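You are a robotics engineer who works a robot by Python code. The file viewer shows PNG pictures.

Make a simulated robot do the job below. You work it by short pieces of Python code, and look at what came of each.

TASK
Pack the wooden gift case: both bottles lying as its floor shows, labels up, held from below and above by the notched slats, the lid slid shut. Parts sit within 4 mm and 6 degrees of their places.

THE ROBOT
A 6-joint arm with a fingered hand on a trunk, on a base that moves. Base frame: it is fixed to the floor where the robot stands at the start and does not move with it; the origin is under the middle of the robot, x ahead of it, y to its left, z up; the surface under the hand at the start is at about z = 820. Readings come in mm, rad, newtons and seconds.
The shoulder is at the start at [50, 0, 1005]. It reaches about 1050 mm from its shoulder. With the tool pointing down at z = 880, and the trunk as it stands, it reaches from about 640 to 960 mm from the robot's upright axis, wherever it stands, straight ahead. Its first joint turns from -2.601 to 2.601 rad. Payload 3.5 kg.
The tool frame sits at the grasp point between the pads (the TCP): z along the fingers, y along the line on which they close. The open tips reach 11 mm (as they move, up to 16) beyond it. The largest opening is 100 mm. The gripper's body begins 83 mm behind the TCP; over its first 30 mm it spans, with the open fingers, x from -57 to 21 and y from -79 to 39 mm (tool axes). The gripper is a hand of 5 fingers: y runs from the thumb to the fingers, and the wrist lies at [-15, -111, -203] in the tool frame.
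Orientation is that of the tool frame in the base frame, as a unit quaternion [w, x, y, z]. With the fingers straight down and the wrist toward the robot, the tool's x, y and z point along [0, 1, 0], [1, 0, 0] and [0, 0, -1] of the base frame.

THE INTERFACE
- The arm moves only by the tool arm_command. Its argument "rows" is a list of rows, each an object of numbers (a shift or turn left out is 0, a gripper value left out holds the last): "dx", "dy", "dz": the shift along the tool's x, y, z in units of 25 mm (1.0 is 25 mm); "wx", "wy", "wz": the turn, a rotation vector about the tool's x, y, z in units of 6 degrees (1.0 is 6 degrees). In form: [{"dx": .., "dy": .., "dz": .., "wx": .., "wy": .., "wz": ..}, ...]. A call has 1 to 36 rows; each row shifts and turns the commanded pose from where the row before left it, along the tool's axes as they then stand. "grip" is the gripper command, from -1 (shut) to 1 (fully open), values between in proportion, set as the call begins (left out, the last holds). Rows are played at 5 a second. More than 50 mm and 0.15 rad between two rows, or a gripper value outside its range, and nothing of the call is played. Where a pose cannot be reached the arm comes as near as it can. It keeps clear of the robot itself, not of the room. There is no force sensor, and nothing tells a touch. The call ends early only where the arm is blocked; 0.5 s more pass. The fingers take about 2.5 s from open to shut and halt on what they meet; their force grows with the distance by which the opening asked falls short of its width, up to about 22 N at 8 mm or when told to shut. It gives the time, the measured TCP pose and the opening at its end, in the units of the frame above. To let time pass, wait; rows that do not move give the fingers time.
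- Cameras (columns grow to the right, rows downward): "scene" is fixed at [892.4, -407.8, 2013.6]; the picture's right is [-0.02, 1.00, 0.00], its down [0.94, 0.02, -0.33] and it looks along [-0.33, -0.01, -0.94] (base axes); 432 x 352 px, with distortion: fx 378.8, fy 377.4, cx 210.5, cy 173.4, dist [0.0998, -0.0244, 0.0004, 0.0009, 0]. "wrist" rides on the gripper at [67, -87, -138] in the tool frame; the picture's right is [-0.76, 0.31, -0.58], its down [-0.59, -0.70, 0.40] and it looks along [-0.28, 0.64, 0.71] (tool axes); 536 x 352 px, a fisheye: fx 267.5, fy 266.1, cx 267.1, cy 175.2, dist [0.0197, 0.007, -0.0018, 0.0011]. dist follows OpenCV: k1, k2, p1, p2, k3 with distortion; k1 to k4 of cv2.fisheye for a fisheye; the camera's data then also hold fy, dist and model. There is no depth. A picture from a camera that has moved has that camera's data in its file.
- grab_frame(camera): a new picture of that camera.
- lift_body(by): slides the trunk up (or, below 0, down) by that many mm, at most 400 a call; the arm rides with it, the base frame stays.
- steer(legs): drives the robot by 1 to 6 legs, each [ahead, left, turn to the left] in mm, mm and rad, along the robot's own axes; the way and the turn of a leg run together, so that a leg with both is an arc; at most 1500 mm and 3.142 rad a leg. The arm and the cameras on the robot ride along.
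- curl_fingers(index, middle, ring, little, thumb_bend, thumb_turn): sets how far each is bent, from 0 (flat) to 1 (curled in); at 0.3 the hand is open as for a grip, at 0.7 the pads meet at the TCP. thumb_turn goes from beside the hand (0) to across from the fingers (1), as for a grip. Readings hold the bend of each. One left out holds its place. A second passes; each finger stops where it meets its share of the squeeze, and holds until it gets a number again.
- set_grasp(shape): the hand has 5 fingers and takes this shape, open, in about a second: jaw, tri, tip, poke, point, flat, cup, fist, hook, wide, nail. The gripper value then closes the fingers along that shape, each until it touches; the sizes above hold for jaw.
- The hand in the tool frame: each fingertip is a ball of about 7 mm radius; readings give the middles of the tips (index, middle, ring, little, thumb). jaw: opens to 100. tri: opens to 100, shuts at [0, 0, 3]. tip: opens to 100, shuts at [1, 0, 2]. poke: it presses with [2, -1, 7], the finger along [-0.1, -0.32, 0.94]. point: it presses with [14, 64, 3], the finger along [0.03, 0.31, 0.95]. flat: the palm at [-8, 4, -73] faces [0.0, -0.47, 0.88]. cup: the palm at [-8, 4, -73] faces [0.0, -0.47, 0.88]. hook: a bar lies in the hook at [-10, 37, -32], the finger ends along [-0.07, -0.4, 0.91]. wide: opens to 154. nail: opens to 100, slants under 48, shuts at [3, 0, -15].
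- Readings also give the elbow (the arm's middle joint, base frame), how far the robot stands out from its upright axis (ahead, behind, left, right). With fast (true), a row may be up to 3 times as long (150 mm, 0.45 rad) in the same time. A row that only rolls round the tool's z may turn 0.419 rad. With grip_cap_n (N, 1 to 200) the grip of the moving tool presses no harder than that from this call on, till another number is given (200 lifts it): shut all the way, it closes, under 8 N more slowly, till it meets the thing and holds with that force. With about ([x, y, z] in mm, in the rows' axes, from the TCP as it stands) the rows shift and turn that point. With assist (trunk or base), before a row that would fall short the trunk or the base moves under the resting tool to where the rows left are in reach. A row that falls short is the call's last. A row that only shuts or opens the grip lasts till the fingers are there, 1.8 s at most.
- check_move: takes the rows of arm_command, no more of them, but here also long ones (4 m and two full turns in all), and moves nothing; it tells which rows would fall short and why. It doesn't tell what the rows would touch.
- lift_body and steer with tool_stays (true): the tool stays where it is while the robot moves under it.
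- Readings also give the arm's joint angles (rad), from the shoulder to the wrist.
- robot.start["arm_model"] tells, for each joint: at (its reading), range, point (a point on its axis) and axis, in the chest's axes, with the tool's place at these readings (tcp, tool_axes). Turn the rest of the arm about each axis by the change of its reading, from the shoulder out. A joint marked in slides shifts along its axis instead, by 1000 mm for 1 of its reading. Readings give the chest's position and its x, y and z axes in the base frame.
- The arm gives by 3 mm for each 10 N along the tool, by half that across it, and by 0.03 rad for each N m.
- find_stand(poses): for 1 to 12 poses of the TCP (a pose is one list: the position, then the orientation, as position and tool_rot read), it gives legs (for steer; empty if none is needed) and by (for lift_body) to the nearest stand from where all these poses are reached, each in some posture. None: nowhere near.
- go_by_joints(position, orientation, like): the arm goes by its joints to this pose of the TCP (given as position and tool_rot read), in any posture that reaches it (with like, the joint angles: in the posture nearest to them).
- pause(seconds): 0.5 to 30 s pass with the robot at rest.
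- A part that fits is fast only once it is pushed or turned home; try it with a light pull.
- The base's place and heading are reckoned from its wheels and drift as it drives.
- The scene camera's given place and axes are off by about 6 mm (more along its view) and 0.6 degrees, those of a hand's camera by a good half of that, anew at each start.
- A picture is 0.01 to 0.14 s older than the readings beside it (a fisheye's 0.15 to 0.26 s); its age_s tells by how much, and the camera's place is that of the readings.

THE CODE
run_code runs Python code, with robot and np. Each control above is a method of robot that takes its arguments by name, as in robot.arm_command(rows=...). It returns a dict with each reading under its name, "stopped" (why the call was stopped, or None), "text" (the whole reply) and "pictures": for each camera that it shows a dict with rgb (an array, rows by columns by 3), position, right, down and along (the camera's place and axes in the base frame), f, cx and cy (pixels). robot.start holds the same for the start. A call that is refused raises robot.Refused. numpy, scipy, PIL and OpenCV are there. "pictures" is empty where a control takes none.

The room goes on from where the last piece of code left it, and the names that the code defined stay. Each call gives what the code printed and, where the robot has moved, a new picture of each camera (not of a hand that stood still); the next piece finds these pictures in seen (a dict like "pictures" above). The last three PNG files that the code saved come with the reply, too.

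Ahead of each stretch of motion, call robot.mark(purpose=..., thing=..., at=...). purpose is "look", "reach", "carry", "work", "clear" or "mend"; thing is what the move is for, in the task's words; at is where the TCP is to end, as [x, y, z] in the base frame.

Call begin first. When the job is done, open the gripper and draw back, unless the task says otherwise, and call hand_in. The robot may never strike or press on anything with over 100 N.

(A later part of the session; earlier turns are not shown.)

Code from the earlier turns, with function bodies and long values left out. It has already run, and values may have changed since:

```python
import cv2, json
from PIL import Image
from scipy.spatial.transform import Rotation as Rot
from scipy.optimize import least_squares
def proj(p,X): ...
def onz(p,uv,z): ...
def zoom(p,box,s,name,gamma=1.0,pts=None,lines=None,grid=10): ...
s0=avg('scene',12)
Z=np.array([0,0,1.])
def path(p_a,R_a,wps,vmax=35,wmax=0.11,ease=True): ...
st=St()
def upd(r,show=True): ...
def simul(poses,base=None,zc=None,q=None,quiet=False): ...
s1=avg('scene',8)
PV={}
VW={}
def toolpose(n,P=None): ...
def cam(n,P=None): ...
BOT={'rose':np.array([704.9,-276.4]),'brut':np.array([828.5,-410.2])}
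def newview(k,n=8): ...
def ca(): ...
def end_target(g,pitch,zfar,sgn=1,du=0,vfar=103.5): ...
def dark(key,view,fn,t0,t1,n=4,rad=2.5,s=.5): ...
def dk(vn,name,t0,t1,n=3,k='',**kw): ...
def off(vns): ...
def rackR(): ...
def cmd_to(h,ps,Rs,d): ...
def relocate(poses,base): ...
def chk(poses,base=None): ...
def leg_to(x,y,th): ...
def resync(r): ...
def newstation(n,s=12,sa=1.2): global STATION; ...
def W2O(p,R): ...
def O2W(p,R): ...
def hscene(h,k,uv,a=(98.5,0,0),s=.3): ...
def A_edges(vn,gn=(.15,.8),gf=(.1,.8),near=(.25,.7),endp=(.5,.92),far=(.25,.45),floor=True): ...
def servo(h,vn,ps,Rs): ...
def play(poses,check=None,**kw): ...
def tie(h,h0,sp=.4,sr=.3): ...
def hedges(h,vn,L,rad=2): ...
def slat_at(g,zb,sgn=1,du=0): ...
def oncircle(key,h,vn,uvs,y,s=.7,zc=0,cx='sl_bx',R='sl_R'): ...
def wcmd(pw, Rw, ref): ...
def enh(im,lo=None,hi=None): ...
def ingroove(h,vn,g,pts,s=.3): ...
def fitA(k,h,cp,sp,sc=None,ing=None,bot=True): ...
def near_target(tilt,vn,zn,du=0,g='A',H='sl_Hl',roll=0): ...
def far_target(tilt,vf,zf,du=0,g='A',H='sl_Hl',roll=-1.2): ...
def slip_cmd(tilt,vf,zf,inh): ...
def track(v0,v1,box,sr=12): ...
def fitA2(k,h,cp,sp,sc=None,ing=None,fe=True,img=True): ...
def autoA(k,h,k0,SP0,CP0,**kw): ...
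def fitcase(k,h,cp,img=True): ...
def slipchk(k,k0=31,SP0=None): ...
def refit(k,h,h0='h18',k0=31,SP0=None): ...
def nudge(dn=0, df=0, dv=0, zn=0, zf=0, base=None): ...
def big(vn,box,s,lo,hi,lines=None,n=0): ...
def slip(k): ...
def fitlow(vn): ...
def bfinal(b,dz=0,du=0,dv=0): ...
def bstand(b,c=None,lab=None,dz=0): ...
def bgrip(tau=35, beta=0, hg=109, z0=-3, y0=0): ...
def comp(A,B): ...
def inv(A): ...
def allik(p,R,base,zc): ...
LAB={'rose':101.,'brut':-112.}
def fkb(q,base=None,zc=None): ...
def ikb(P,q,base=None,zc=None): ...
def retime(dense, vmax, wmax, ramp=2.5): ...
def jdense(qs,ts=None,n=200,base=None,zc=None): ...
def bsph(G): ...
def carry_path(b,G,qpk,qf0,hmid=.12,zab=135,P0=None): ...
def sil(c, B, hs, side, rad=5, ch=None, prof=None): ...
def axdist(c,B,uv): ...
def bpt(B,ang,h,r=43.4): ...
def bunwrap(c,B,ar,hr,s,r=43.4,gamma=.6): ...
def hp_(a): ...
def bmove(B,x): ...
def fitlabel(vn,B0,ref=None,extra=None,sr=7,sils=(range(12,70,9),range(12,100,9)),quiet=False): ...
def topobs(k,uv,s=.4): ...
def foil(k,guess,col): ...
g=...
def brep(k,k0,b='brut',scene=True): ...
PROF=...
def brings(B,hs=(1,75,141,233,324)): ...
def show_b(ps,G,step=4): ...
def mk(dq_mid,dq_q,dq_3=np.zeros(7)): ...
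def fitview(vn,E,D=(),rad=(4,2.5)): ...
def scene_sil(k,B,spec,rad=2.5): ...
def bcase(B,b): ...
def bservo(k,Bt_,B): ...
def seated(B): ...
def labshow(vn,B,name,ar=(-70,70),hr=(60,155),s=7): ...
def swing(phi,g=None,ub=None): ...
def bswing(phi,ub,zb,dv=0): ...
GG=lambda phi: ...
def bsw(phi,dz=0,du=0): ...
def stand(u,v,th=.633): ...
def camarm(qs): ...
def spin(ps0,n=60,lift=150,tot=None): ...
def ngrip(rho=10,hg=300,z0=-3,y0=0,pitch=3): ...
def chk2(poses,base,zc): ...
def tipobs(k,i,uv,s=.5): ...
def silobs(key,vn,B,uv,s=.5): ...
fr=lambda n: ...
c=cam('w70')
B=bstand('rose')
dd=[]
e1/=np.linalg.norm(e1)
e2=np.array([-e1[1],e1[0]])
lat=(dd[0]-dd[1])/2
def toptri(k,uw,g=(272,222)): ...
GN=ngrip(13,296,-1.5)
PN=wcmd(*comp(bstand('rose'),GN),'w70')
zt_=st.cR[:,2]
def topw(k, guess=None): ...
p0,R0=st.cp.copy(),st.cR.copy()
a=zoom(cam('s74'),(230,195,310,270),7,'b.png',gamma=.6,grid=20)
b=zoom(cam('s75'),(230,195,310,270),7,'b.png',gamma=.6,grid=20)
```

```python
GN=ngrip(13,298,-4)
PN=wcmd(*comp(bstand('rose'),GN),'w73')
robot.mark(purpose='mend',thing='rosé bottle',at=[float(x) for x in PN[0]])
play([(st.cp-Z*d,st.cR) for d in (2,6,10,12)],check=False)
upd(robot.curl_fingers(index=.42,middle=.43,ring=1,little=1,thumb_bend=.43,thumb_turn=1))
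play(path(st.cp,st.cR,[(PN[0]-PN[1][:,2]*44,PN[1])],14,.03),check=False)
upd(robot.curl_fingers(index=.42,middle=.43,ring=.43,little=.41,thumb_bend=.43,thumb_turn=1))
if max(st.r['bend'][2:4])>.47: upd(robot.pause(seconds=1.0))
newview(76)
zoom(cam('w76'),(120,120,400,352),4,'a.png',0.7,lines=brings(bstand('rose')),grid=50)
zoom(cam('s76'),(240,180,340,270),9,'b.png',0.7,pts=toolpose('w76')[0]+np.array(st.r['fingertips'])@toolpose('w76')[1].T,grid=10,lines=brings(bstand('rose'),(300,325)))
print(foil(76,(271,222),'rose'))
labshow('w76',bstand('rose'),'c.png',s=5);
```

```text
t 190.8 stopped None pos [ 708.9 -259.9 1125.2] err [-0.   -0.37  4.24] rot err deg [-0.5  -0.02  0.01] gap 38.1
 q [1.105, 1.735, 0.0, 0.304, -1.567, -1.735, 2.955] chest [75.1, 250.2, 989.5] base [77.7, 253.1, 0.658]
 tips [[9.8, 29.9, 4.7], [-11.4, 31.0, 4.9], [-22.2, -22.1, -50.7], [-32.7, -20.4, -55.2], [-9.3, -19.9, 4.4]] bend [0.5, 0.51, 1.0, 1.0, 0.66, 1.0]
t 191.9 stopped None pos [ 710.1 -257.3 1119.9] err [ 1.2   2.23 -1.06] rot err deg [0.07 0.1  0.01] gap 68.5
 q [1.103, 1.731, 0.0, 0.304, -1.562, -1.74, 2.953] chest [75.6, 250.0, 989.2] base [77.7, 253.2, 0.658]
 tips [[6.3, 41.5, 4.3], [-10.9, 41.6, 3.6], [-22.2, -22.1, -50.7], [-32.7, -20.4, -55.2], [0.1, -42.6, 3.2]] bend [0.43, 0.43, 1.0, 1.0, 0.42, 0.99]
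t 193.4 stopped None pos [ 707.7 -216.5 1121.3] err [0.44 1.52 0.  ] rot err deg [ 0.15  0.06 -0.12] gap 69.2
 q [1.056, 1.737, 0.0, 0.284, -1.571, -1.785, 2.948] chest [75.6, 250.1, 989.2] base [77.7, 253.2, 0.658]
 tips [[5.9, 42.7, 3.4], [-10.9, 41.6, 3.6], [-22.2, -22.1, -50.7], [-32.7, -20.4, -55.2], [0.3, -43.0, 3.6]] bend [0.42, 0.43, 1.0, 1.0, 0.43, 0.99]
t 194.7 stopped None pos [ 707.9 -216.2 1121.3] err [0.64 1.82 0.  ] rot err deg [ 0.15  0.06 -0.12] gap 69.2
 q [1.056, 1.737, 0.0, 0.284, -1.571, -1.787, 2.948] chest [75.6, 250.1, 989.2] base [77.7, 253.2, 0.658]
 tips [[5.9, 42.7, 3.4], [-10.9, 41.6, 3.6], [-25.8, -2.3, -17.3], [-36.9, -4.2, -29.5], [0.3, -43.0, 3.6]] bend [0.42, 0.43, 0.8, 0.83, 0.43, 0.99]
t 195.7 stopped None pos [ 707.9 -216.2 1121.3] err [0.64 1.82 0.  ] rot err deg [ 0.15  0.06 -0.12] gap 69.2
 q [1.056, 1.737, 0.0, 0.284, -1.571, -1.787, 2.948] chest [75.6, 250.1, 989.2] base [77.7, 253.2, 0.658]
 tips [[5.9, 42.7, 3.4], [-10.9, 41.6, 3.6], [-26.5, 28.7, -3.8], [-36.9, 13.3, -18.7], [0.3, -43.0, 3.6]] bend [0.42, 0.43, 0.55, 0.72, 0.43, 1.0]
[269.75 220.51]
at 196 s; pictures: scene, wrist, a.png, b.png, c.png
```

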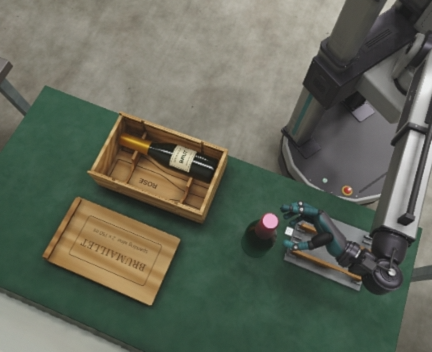

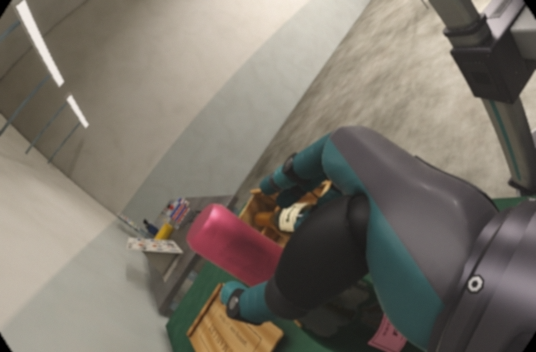

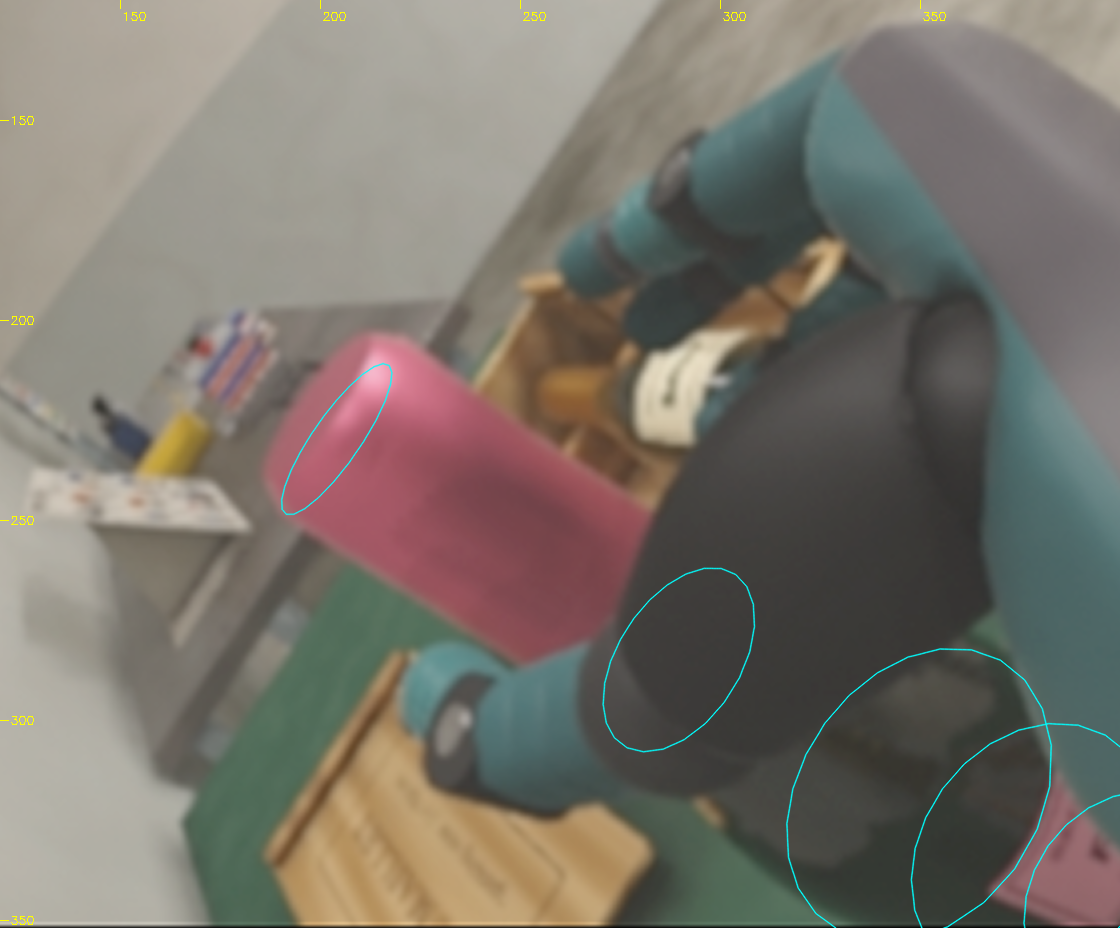

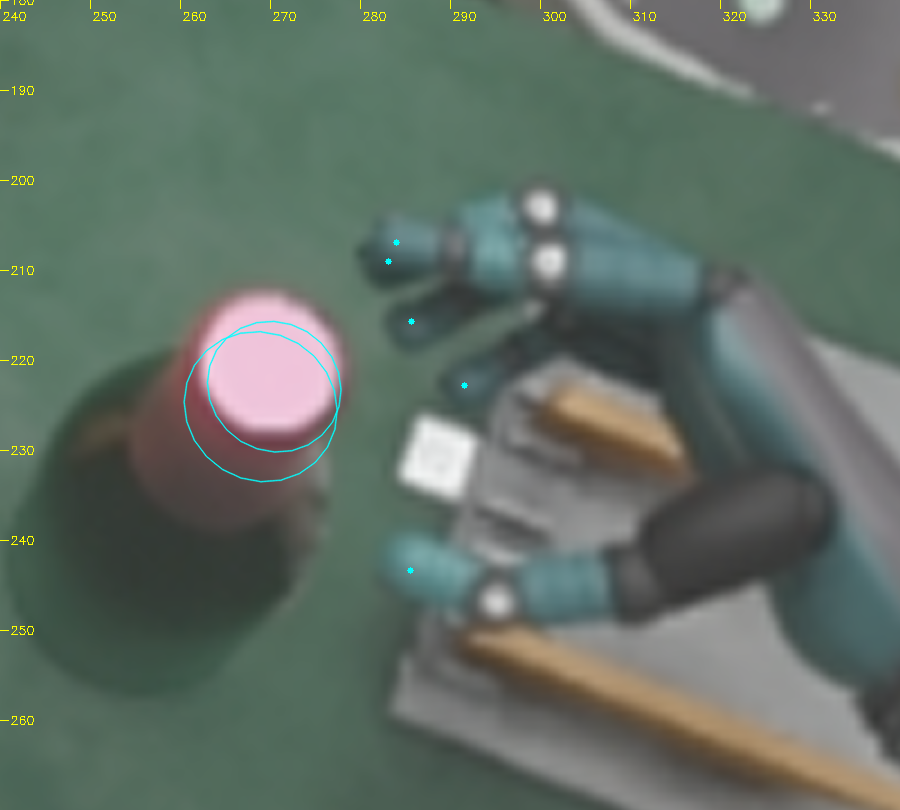

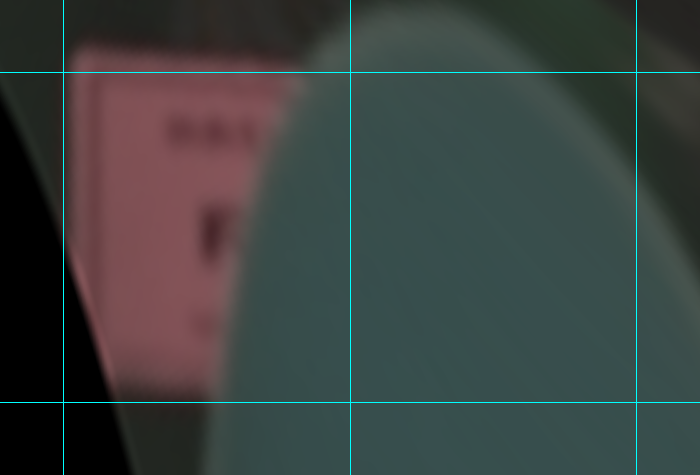

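```python
r=upd(robot.arm_command(rows=[{'dx':0}])) if False else None
g=robot.grab_frame(camera='wrist'); print(g['time'],g['bend'],g['fingertips'])
st.r={**st.r,**{k:g[k] for k in ('bend','fingertips')}}
s0=onz(cam('s73'),[foil(73,(271,222),'rose')],PV['zt']+327)[0][:2]; s1=onz(cam('s76'),[foil(76,(271,222),'rose')],PV['zt']+327)[0][:2]; print(s0,s1,BOT['rose'])
BOT['rose']=BOT['rose']+(s1-s0)
c=cam('w76'); B=bstand('rose'); dd=[]
for sd in (1,-1):
    uv=sil(c,B,range(282,319,6),sd,rad=5); h,rr=axdist(c,B,uv); dd.append(np.median(np.abs(rr)-20)); print(sd,h.round(0),rr.round(1))
e1=c['position'][:2]-BOT['rose']; e1/=np.linalg.norm(e1); e2=np.array([-e1[1],e1[0]]); lat=(dd[0]-dd[1])/2; print('lateral',lat,e2)
newview(77)
a=labshow('w69',bstand('rose',np.array([707.75,-277.19])),'c.png',s=4); b=labshow('w70',bstand('rose',np.array([707.75,-277.19])),'c.png',s=4); c_=labshow('w77',bstand('rose'),'c.png',s=4); Image.fromarray(np.hstack([a,b,c_])).save('c.png')
zoom(cam('w77'),(160,160,440,352),4,'a.png',0.7,lines=brings(bstand('rose'),(75,141,233,319,325)),grid=50);
```

```text
Traceback (most recent call last):
  File "code155", line 2, in <module>
    g=robot.grab_frame(camera='wrist'); print(g['time'],g['bend'],g['fingertips'])
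                                              ~^^^^^^^^
KeyError: 'time'
at 196 s; pictures: none, as the robot has not moved
```

```python
print(g.keys(), g['text'][:300])
s0=onz(cam('s73'),[foil(73,(271,222),'rose')],PV['zt']+327)[0][:2]; s1=onz(cam('s76'),[foil(76,(271,222),'rose')],PV['zt']+327)[0][:2]; print(s0,s1,BOT['rose'])
BOT['rose']=BOT['rose']+(s1-s0)
c=cam('w76'); B=bstand('rose'); dd=[]
for sd in (1,-1):
    uv=sil(c,B,range(282,319,6),sd,rad=5); h,rr=axdist(c,B,uv); dd.append(np.median(np.abs(rr)-20)); print(sd,h.round(0),rr.round(1))
e1=c['position'][:2]-BOT['rose']; e1/=np.linalg.norm(e1); e2=np.array([-e1[1],e1[0]]); lat=(dd[0]-dd[1])/2; print('lateral',lat,e2)
newview(77)
a=labshow('w69',bstand('rose',np.array([707.75,-277.19])),'c.png',s=4); b=labshow('w70',bstand('rose',np.array([707.75,-277.19])),'c.png',s=4); c_=labshow('w77',bstand('rose'),'c.png',s=4); Image.fromarray(np.hstack([a,b,c_])).save('c.png')
zoom(cam('w77'),(160,160,440,352),4,'a.png',0.7,lines=brings(bstand('rose'),(75,141,233,319,325)),grid=50);
zoom(cam('s77'),(240,180,340,270),9,'b.png',0.7,grid=10,lines=brings(bstand('rose'),(300,325)))
```

```text
dict_keys(['stopped', 'text', 'taken', 'pictures']) taken
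[ 706.56 -276.31] [ 702.67 -278.8 ] [ 707.75 -277.19]
1 [282. 288. 294. 300. 306. 312. 319.] [21.7 21.3 21.3 21.  20.7 21.1 21.2]
-1 [282. 288. 294. 300. 306. 312. 319.] [-20.8 -20.6 -20.5 -20.6 -20.5 -20.5 -20.6]
lateral 0.2839497908305262 [-0.91  0.42]
at 196 s; pictures: c.png, a.png, b.png
```

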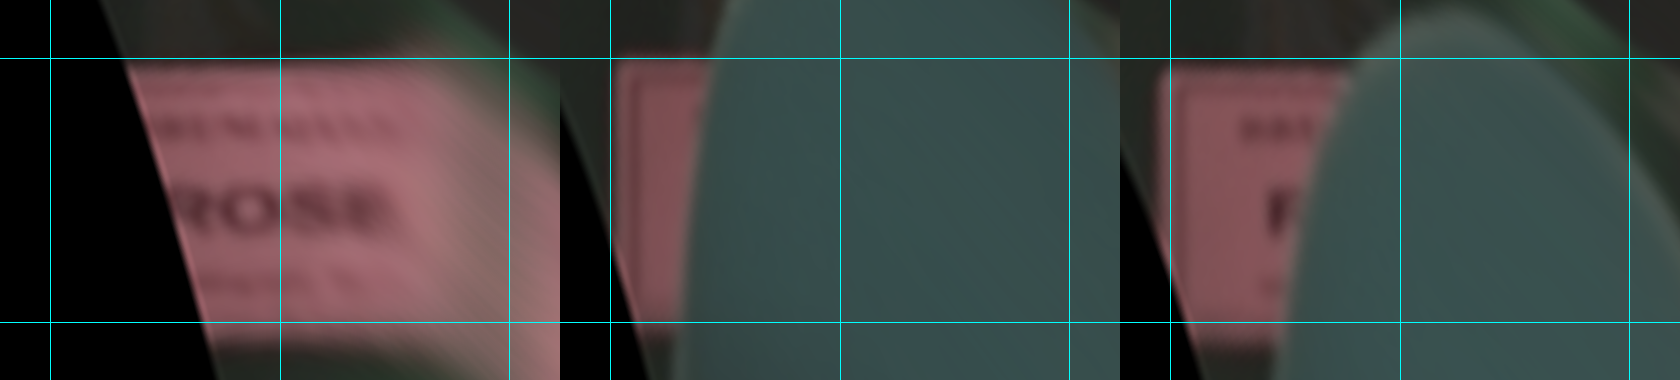

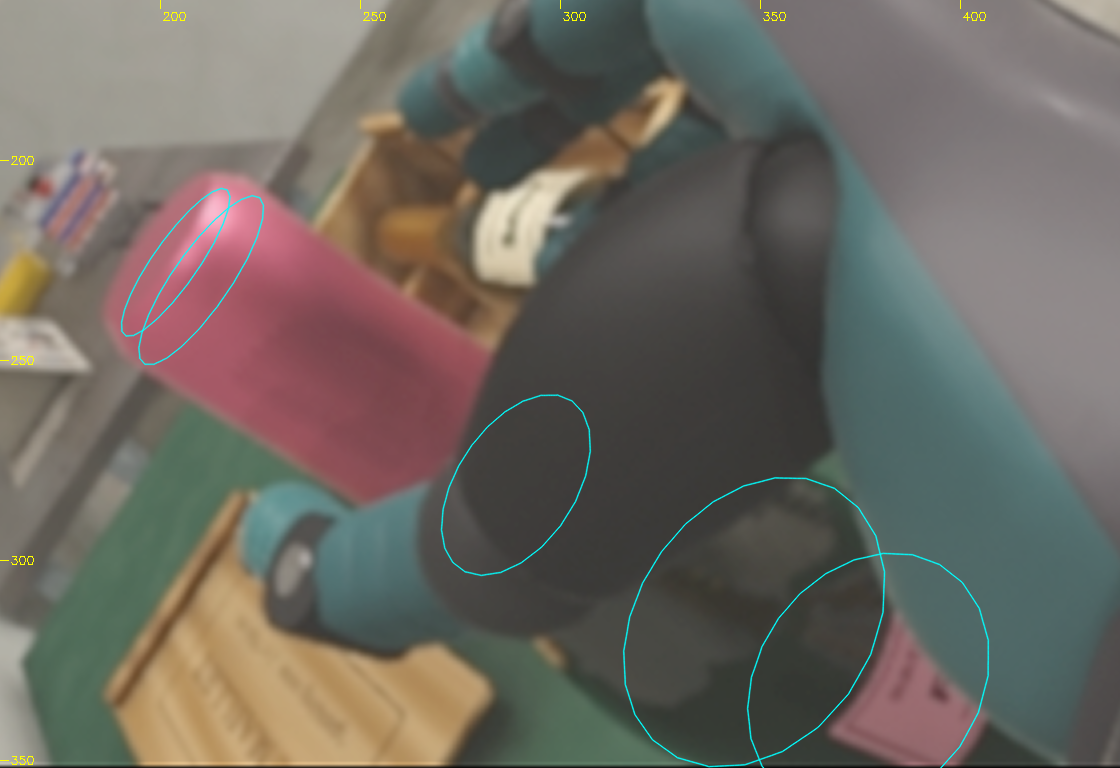

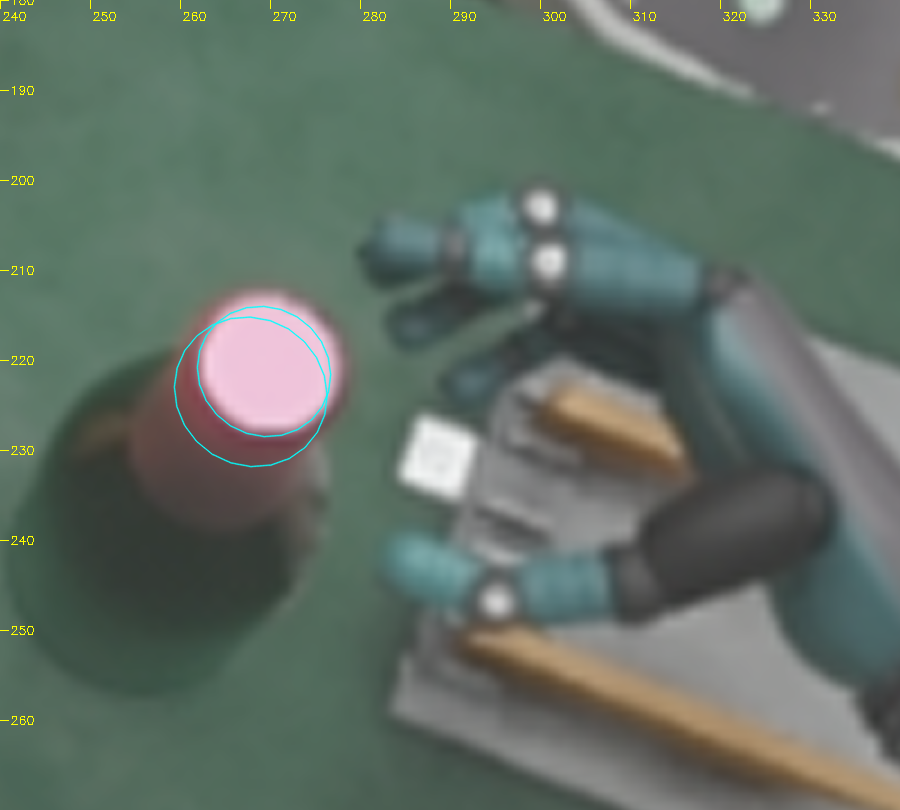

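```python
LAB['rose']=99.6; BOT['rose']=BOT['rose']+lat*e2
upd(robot.curl_fingers(index=.42,middle=.42,ring=.42,little=.38,thumb_bend=.43,thumb_turn=1))
if max(st.r['bend'][2:4])>.47: upd(robot.pause(seconds=1.0))
GN=ngrip(13,298,-4); PN=wcmd(*comp(bstand('rose'),GN),'w76'); print(PN[0]-st.cp)
ps=path(st.cp,st.cR,[(PN[0]-PN[1][:,2]*25,PN[1]),PN],12,.03); simul(ps)
if max(st.r['bend'][2:4])<.5:
    play(ps,check=False)
    newview(78)
    zoom(cam('w78'),(150,120,400,352),4,'a.png',0.7,lines=brings(bstand('rose'),(233,319,325)),grid=50)
    zoom(cam('s78'),(240,180,340,270),9,'b.png',0.7,pts=toolpose('w78')[0]+np.array(st.r['fingertips'])@toolpose('w78')[1].T,grid=10,lines=brings(bstand('rose'),(298,)))
    print(foil(78,(271,222),'rose'))
```

```text
t 197.0 stopped None pos [ 707.9 -216.2 1121.3] err [0.64 1.82 0.  ] rot err deg [ 0.15  0.06 -0.12] gap 69.2
 q [1.056, 1.737, 0.0, 0.284, -1.571, -1.787, 2.948] chest [75.6, 250.1, 989.2] base [77.7, 253.2, 0.658]
 tips [[5.9, 42.7, 3.4], [-10.7, 42.1, 4.5], [-27.9, 43.4, 0.6], [-40.6, 30.2, -14.4], [0.3, -43.0, 3.6]] bend [0.42, 0.42, 0.42, 0.56, 0.43, 0.99]
t 198.0 stopped None pos [ 707.9 -216.2 1121.3] err [0.64 1.82 0.  ] rot err deg [ 0.15  0.06 -0.12] gap 69.6
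 q [1.056, 1.737, 0.0, 0.284, -1.571, -1.787, 2.948] chest [75.6, 250.1, 989.2] base [77.7, 253.2, 0.658]
 tips [[5.9, 42.7, 3.4], [-10.7, 42.1, 4.5], [-27.9, 43.4, 0.6], [-41.9, 41.4, -14.3], [0.3, -43.0, 3.6]] bend [0.42, 0.42, 0.42, 0.45, 0.43, 0.99]
[ -2.12 -46.83  -2.91]
n 7 min margins [1.45 0.67 9.   0.06 1.29 0.19 0.04] min|q6| 1.78 end q [ 1.12  1.73  0.    0.32 -1.56 -1.79  2.96] max step [0.01 0.   0.   0.01 0.   0.01 0.  ]
t 199.9 stopped None pos [ 705.4 -263.6 1118.6] err [0.25 1.26 0.22] rot err deg [0.15 0.15 0.33] gap 69.6
 q [1.114, 1.728, 0.0, 0.316, -1.566, -1.792, 2.957] chest [75.6, 250.0, 989.2] base [77.7, 253.2, 0.658]
 tips [[5.9, 42.7, 3.4], [-10.7, 42.1, 4.5], [-27.9, 43.4, 0.6], [-43.0, 47.0, -17.3], [0.3, -43.0, 3.6]] bend [0.42, 0.42, 0.42, 0.38, 0.42, 0.99]
[270.06 220.23]
at 200 s; pictures: scene, wrist, a.png, b.png
```

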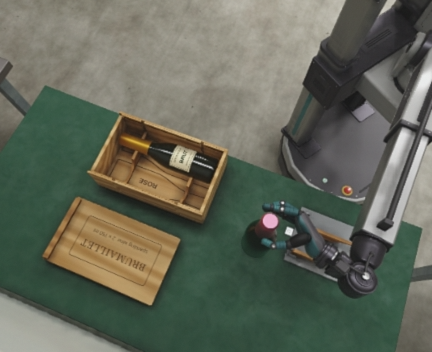

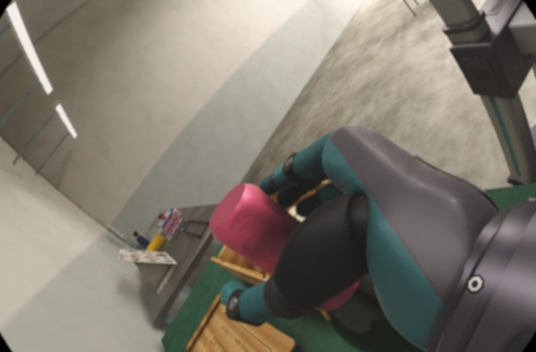

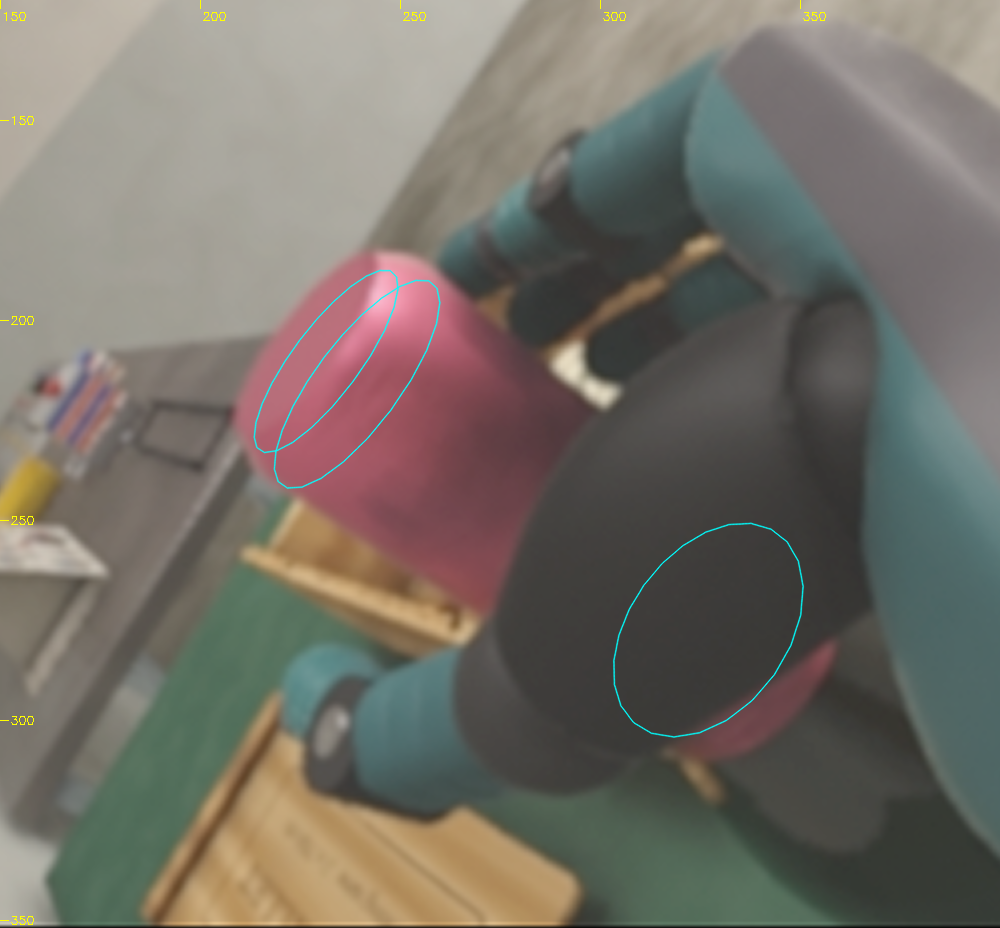

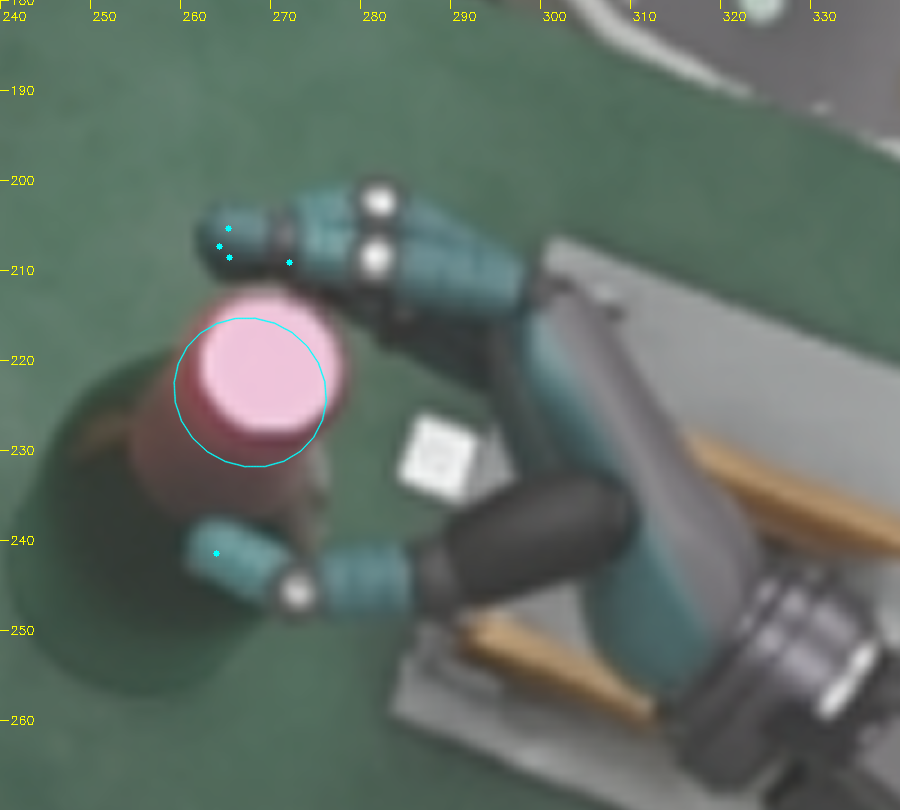

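```python
upd(robot.curl_fingers(index=.75,middle=.75,ring=.75,little=.72,thumb_bend=.78,thumb_turn=1))
upd(robot.pause(seconds=1.0))
newview(79)
print(foil(79,(271,222),'rose'))
a=zoom(cam('w78'),(190,140,380,340),3,'a.png',grid=20); b=zoom(cam('w79'),(190,140,380,340),3,'a.png',grid=20)
Image.fromarray(np.hstack([a,b])).save('a.png')
zoom(cam('s79'),(235,190,320,265),10,'b.png',0.7,pts=toolpose('w79')[0]+np.array(st.r['fingertips'])@toolpose('w79')[1].T,grid=10,lines=brings(bstand('rose'),(298,)));
```

```text
t 201.3 stopped None pos [ 704.3 -262.4 1120.2] err [-0.85  2.46  1.82] rot err deg [ 0.15  0.5  -0.01] gap 34.8
 q [1.114, 1.728, 0.0, 0.316, -1.573, -1.796, 2.953] chest [75.3, 250.2, 989.2] base [77.7, 253.2, 0.658]
 tips [[7.7, 24.7, 5.9], [-12.2, 24.8, 5.1], [-30.8, 26.5, 1.4], [-49.3, 23.2, -11.3], [-1.7, -24.2, 6.8]] bend [0.55, 0.55, 0.55, 0.57, 0.67, 1.0]
t 202.3 stopped None pos [ 704.4 -262.3 1119.9] err [-0.75  2.56  1.52] rot err deg [ 0.33  0.79 -0.06] gap 34.8
 q [1.114, 1.728, 0.0, 0.316, -1.573, -1.796, 2.948] chest [75.4, 250.2, 989.2] base [77.7, 253.2, 0.658]
 tips [[7.7, 24.7, 5.9], [-12.4, 24.5, 4.7], [-31.5, 24.9, 0.6], [-48.9, 23.0, -10.5], [0.0, -23.8, 6.3]] bend [0.55, 0.56, 0.55, 0.57, 0.67, 1.0]
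[269.57 220.66]
at 202 s; pictures: scene, wrist, a.png, b.png
```

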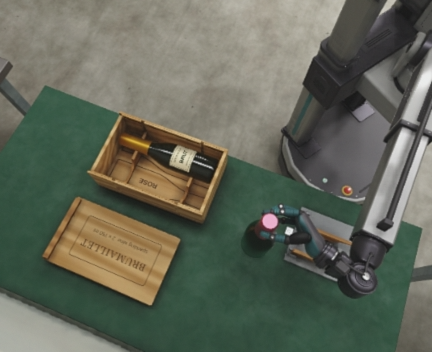

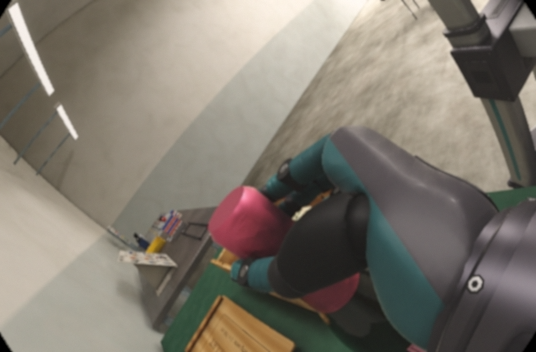

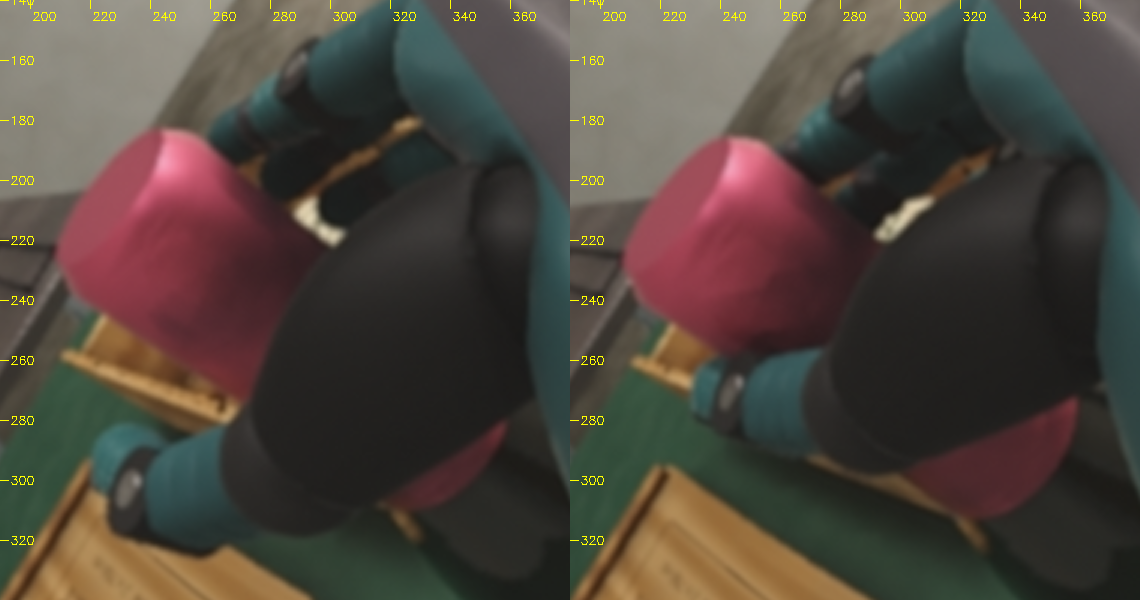

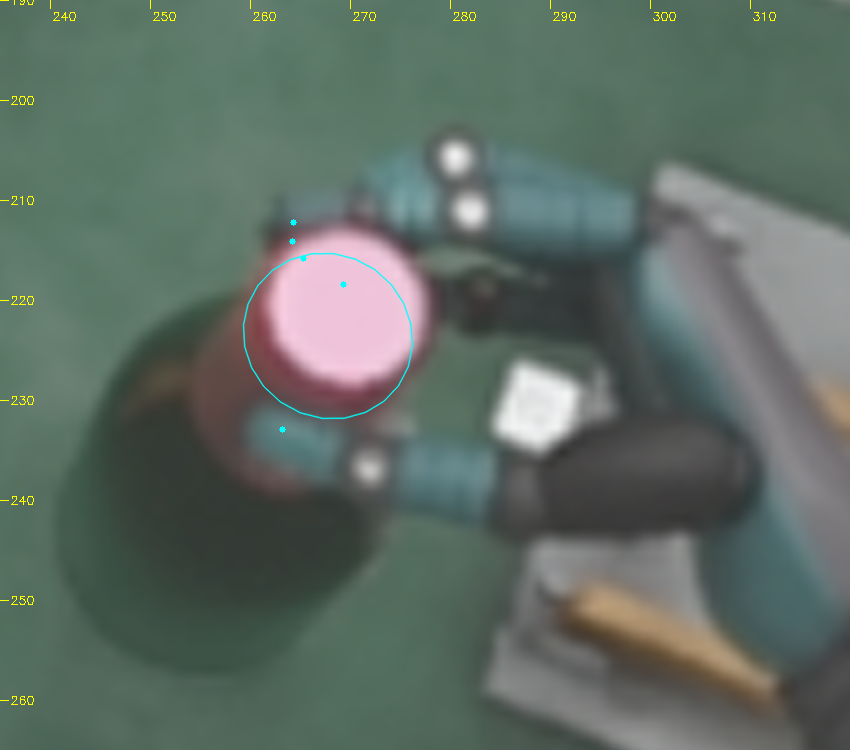

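```python
robot.mark(purpose='carry',thing='rosé bottle',at=[float(x) for x in comp(bfinal('rose'),GN)[0]])
p0,R0=st.cp.copy(),st.cR.copy()
play([(p0+Z*d,R0) for d in (2,5,8.5,12,15.5,18,19)],check=False)
newview(80)
a=zoom(cam('w79'),(190,140,380,340),3,'a.png',grid=20); b=zoom(cam('w80'),(190,140,380,340),3,'a.png',grid=20)
Image.fromarray(np.hstack([a,b])).save('a.png')
a=zoom(cam('s79'),(230,195,310,270),7,'b.png',gamma=.6,grid=20); b=zoom(cam('s80'),(230,195,310,270),7,'b.png',gamma=.6,grid=20)
Image.fromarray(np.hstack([a,b])).save('b.png')
print(foil(80,(271,223),'rose'))
```

```text
t 204.0 stopped None pos [ 704.8 -264.7 1138.5] err [-0.35  0.16  1.12] rot err deg [-0.08  0.16 -0.13] gap 36.9
 q [1.115, 1.752, 0.0, 0.321, -1.576, -1.794, 2.936] chest [76.6, 249.9, 988.5] base [77.7, 253.1, 0.658]
 tips [[7.7, 24.7, 5.9], [-12.4, 24.5, 4.7], [-31.0, 24.1, 1.3], [-52.3, 19.7, -11.3], [-9.1, -25.1, 5.6]] bend [0.55, 0.56, 0.56, 0.58, 0.69, 1.0]
[269.95 219.94]
at 204 s; pictures: scene, wrist, a.png, b.png
```

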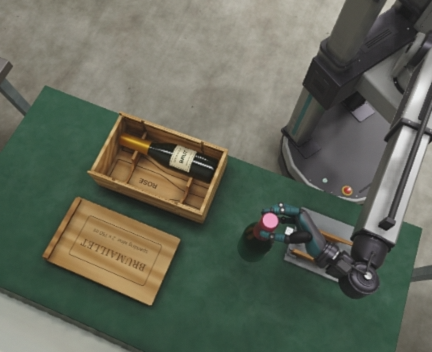

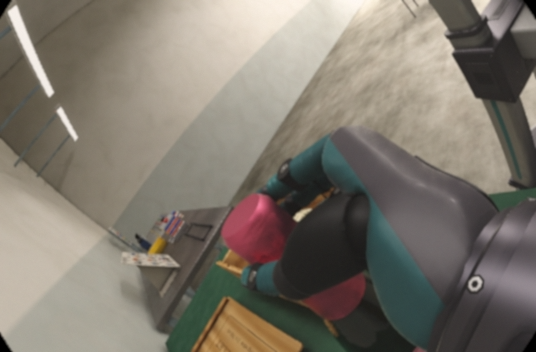

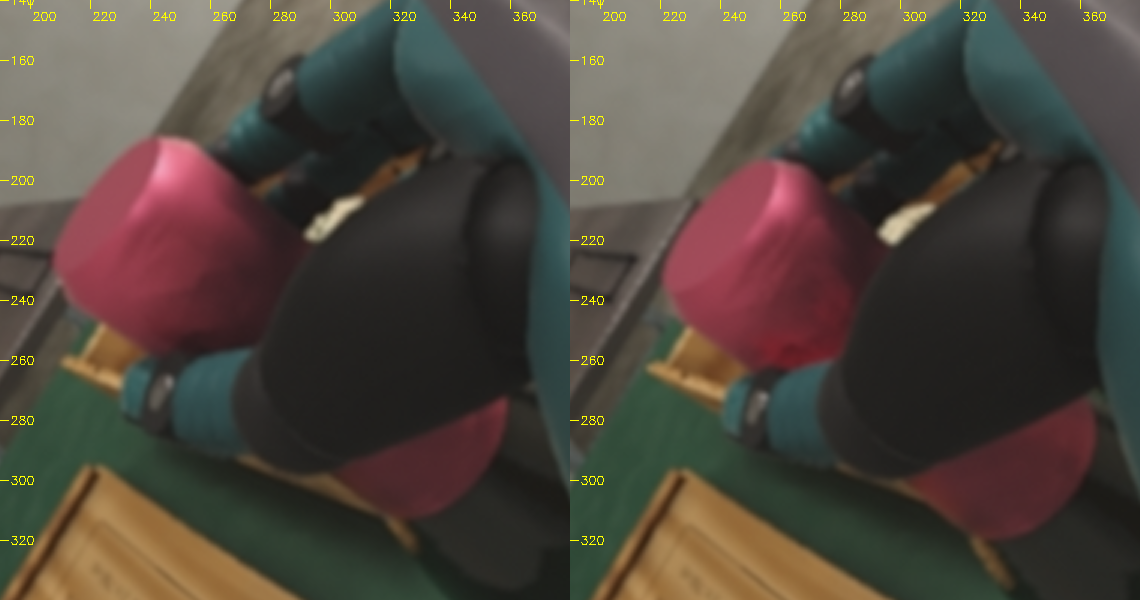

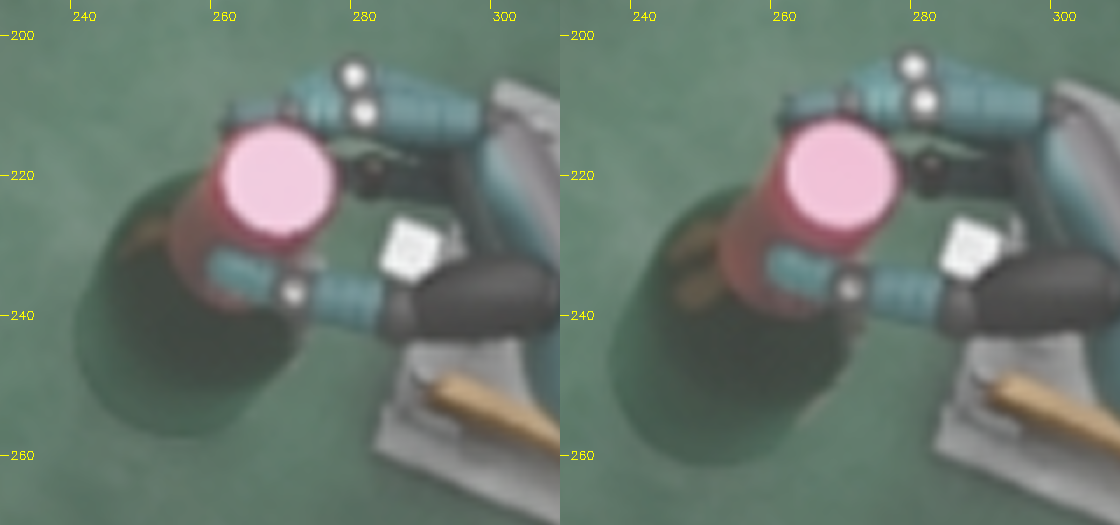

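```python
def pink(vn,box=(195,170,300,275)):
    im=VW[vn]['rgb'].astype(float); x0,y0,x1,y1=box; w=im[y0:y1,x0:x1]
    return (w[...,0]-w[...,1])/(w.sum(2)+30)
def slip(k0,k1):
    a=pink('w%d'%k0,(205,180,275,245)).astype(np.float32); b=pink('w%d'%k1,(185,160,295,265)).astype(np.float32)
    a=cv2.resize(a,None,fx=4,fy=4,interpolation=cv2.INTER_CUBIC); b=cv2.resize(b,None,fx=4,fy=4,interpolation=cv2.INTER_CUBIC)
    r=cv2.matchTemplate(b,a,cv2.TM_CCOEFF_NORMED); _,m,_,l=cv2.minMaxLoc(r); print('neck shift px',k0,k1,np.array(l)/4-20,round(m,3))
slip(79,80)
upd(robot.curl_fingers(index=.75,middle=.75,ring=.75,little=.6,thumb_bend=.8,thumb_turn=.965))
newview(81); slip(80,81)
upd(robot.pause(seconds=1.5))
newview(82); slip(81,82)
a=zoom(cam('w80'),(190,140,380,340),3,'a.png',grid=20); b=zoom(cam('w82'),(190,140,380,340),3,'a.png',grid=20)
Image.fromarray(np.hstack([a,b])).save('a.png')
a=zoom(cam('s80'),(230,195,310,270),7,'b.png',gamma=.6,grid=20); b=zoom(cam('s82'),(230,195,310,270),7,'b.png',gamma=.6,grid=20)
Image.fromarray(np.hstack([a,b])).save('b.png')
```

```text
neck shift px 79 80 [12.    6.25] 0.942
t 205.0 stopped None pos [ 706.3 -265.6 1139.9] err [ 1.15 -0.74  2.52] rot err deg [-0.02  0.34 -0.18] gap 28.9
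 q [1.115, 1.752, 0.0, 0.321, -1.58, -1.794, 2.932] chest [75.1, 250.1, 989.7] base [77.7, 253.2, 0.658]
 tips [[6.5, 24.4, 5.5], [-11.0, 20.4, 7.8], [-28.9, 23.2, 2.5], [-43.3, 26.3, -10.9], [4.3, -19.1, 6.1]] bend [0.53, 0.56, 0.56, 0.57, 0.67, 0.99]
neck shift px 80 81 [15.    2.25] 0.874
t 206.5 stopped None pos [ 706.3 -265.7 1139.7] err [ 1.15 -0.84  2.32] rot err deg [-0.02  0.34 -0.18] gap 28.9
 q [1.115, 1.752, 0.0, 0.321, -1.578, -1.796, 2.93] chest [75.0, 250.2, 989.6] base [77.7, 253.2, 0.658]
 tips [[6.5, 24.4, 5.5], [-11.0, 20.4, 7.8], [-28.9, 23.2, 2.5], [-43.0, 24.6, -10.4], [4.3, -19.1, 6.1]] bend [0.53, 0.56, 0.56, 0.57, 0.67, 0.99]
neck shift px 81 82 [-0.25  0.  ] 1.0
at 206 s; pictures: scene, wrist, a.png, b.png
```

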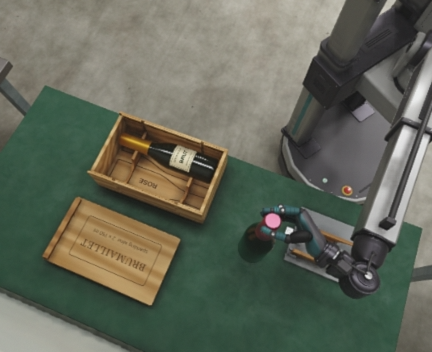

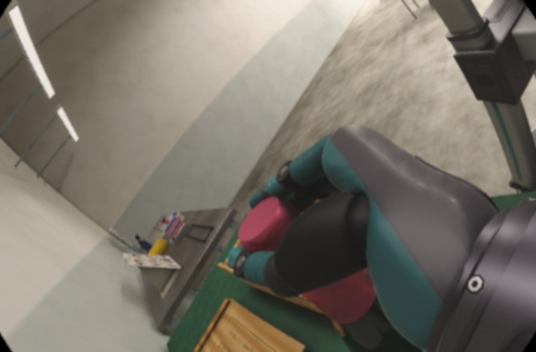

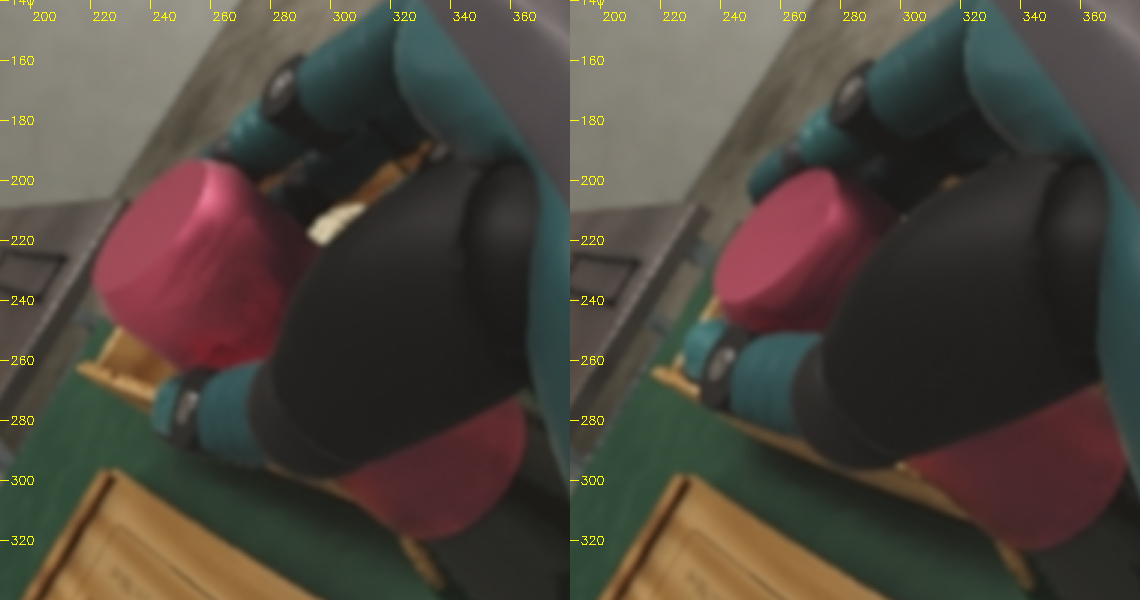

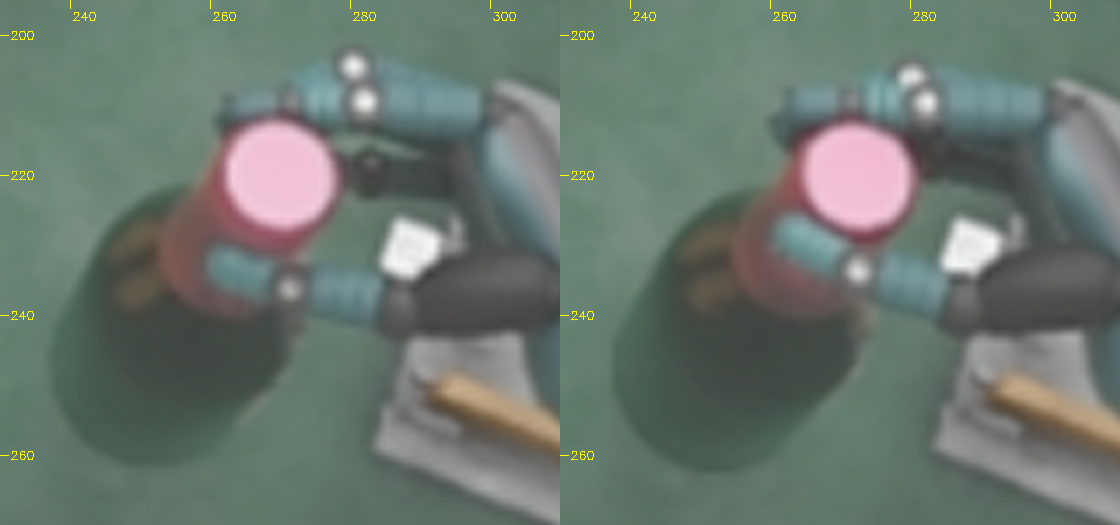

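```python
def rfit(k,B0,g=None,ontable=False,sspec=((range(8,130,10),1),(range(8,130,10),-1)),wspec=((range(305,320,4),1),(range(305,320,4),-1)),extra=None,L=327.5,quiet=False,rad=(4,2.5,2)):
    cs,cw=cam('s%d'%k),cam('w%d'%k); B=B0
    uvf=foil(k,proj(cs,B[0]+L*B[1][:,2])[0],'rose') if g is None else (None if g is False else np.array(g))
    for rr in rad:
        S=[(cs,sil(cs,B,hs,sd,rad=rr),1.2) for hs,sd in sspec]+[(cw,sil(cw,B,hs,sd,rad=rr*1.5),.8) for hs,sd in wspec]
        def f(x):
            Bx=bmove(B,np.r_[x[:5],0]); r=[]
            for c,uv,s in S:
                if len(uv): h,d=axdist(c,Bx,uv); r.append((np.abs(d)-np.interp(h,*PROF.T)-.4)/s)
            if uvf is not None: r.append((proj(cs,Bx[0]+L*Bx[1][:,2])[0]-uvf)/.3)
            if ontable: r.append([(Bx[0][2]-PV['zt']-40*np.hypot(*Bx[1][:2,2]))/.3])
            if extra: r.append(extra(Bx))
            r.append(x/15); return np.concatenate(r)
        res=least_squares(f,np.zeros(5),loss='soft_l1'); B=bmove(B,np.r_[res.x,0])
    if not quiet: print(k,[len(s[1]) for s in S],'rms',np.sqrt(np.mean(res.fun**2)).round(2),'base',B[0],'top',B[0]+L*B[1][:,2],'tilt',np.degrees(B[1][:2,2]))
    return B
B78=rfit(78,bstand('rose'),ontable=True)
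B=bstand('rose',BOT['rose']+[14,-11],dz=3); B=(B[0],Rot.from_rotvec([-18/328,-15/328,0]).as_matrix()@B[1])
B82=rfit(82,B,ontable=True,wspec=())
zoom(cam('s82'),(230,195,310,270),11,'b.png',gamma=.6,grid=20,lines=brings(B82,(2,135,233,325)));
```

```text
78 [10, 13, 4, 4] rms 0.47 base [ 702.16 -279.39  819.65] top [ 703.2  -278.35 1147.15] tilt [0.18 0.18]
82 [13, 13] rms 0.47 base [ 718.74 -291.2   822.53] top [ 703.42 -271.25 1149.06] tilt [-2.68  3.49]
at 206 s; pictures: b.png
```

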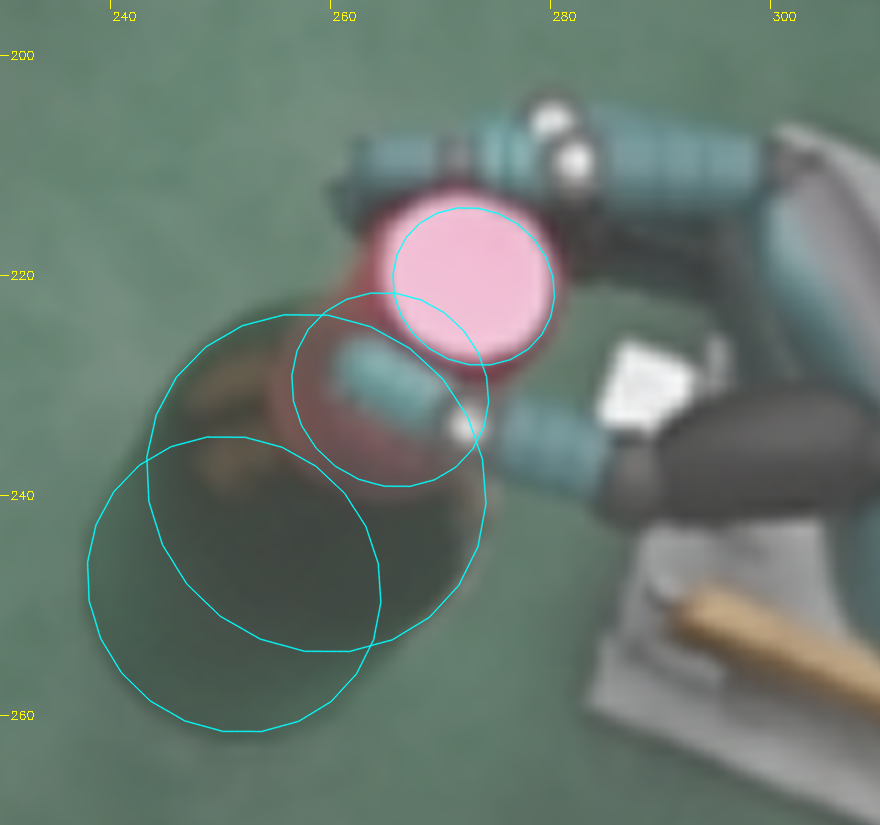

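```python
BOT['rose']=np.array([720.0,-291.2])
robot.mark(purpose='mend',thing='rosé bottle',at=[float(x) for x in st.p+np.array([16,-18,-25])])
b=st.r['robot x, y, heading']; leg=leg_to(b[0]+16,b[1]-18,b[2]); print(leg)
r=robot.steer(legs=[leg]); resync(r)
upd(robot.curl_fingers(index=.45,middle=.45,ring=.45,little=.46,thumb_bend=.45,thumb_turn=1))
newstation('P2',s=3,sa=.3)
newview(83)
B83=rfit(83,bstand('rose'),ontable=True,wspec=())
zoom(cam('s83'),(225,195,310,275),10,'b.png',gamma=.6,grid=20,lines=brings(B83,(2,135,233,325)),pts=toolpose('w83')[0]+np.array(st.r['fingertips'])@toolpose('w83')[1].T);
zoom(cam('w83'),(170,140,450,352),4,'a.png',0.7,lines=brings(B83,(75,141,233,319,325)),grid=50);
```

```text
[1.6518285884497867, -24.026474196485427, 0.0]
t 207.8 stopped None pos [ 722.1 -283.7 1138.1] err [0. 0. 0.] rot err deg [0. 0. 0.] gap 27.9
 q [1.115, 1.751, 0.0, 0.321, -1.581, -1.796, 2.918] chest [92.3, 230.7, 989.2] base [92.8, 233.5, 0.659]
 tips [[7.0, 24.2, 4.3], [-11.3, 18.4, 8.6], [-28.1, 21.2, 4.0], [-43.2, 23.6, -12.5], [5.8, -20.7, 5.5]] bend [0.54, 0.57, 0.57, 0.59, 0.65, 0.98]
t 209.0 stopped None pos [ 722.4 -283.6 1138.3] err [0.3 0.1 0.2] rot err deg [ 0.06  0.06 -0.06] gap 64.1
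 q [1.115, 1.751, 0.0, 0.321, -1.581, -1.796, 2.918] chest [92.0, 231.1, 989.2] base [92.7, 233.6, 0.659]
 tips [[6.1, 39.2, 4.0], [-10.8, 40.1, 6.0], [-28.1, 39.0, 0.7], [-43.2, 38.1, -13.9], [-0.3, -39.3, 2.8]] bend [0.44, 0.43, 0.44, 0.47, 0.44, 1.0]
83 [13, 13] rms 0.96 base [ 719.71 -290.63  819.56] top [ 720.6  -289.85 1147.06] tilt [0.16 0.14]
at 209 s; pictures: scene, wrist, b.png, a.png
```

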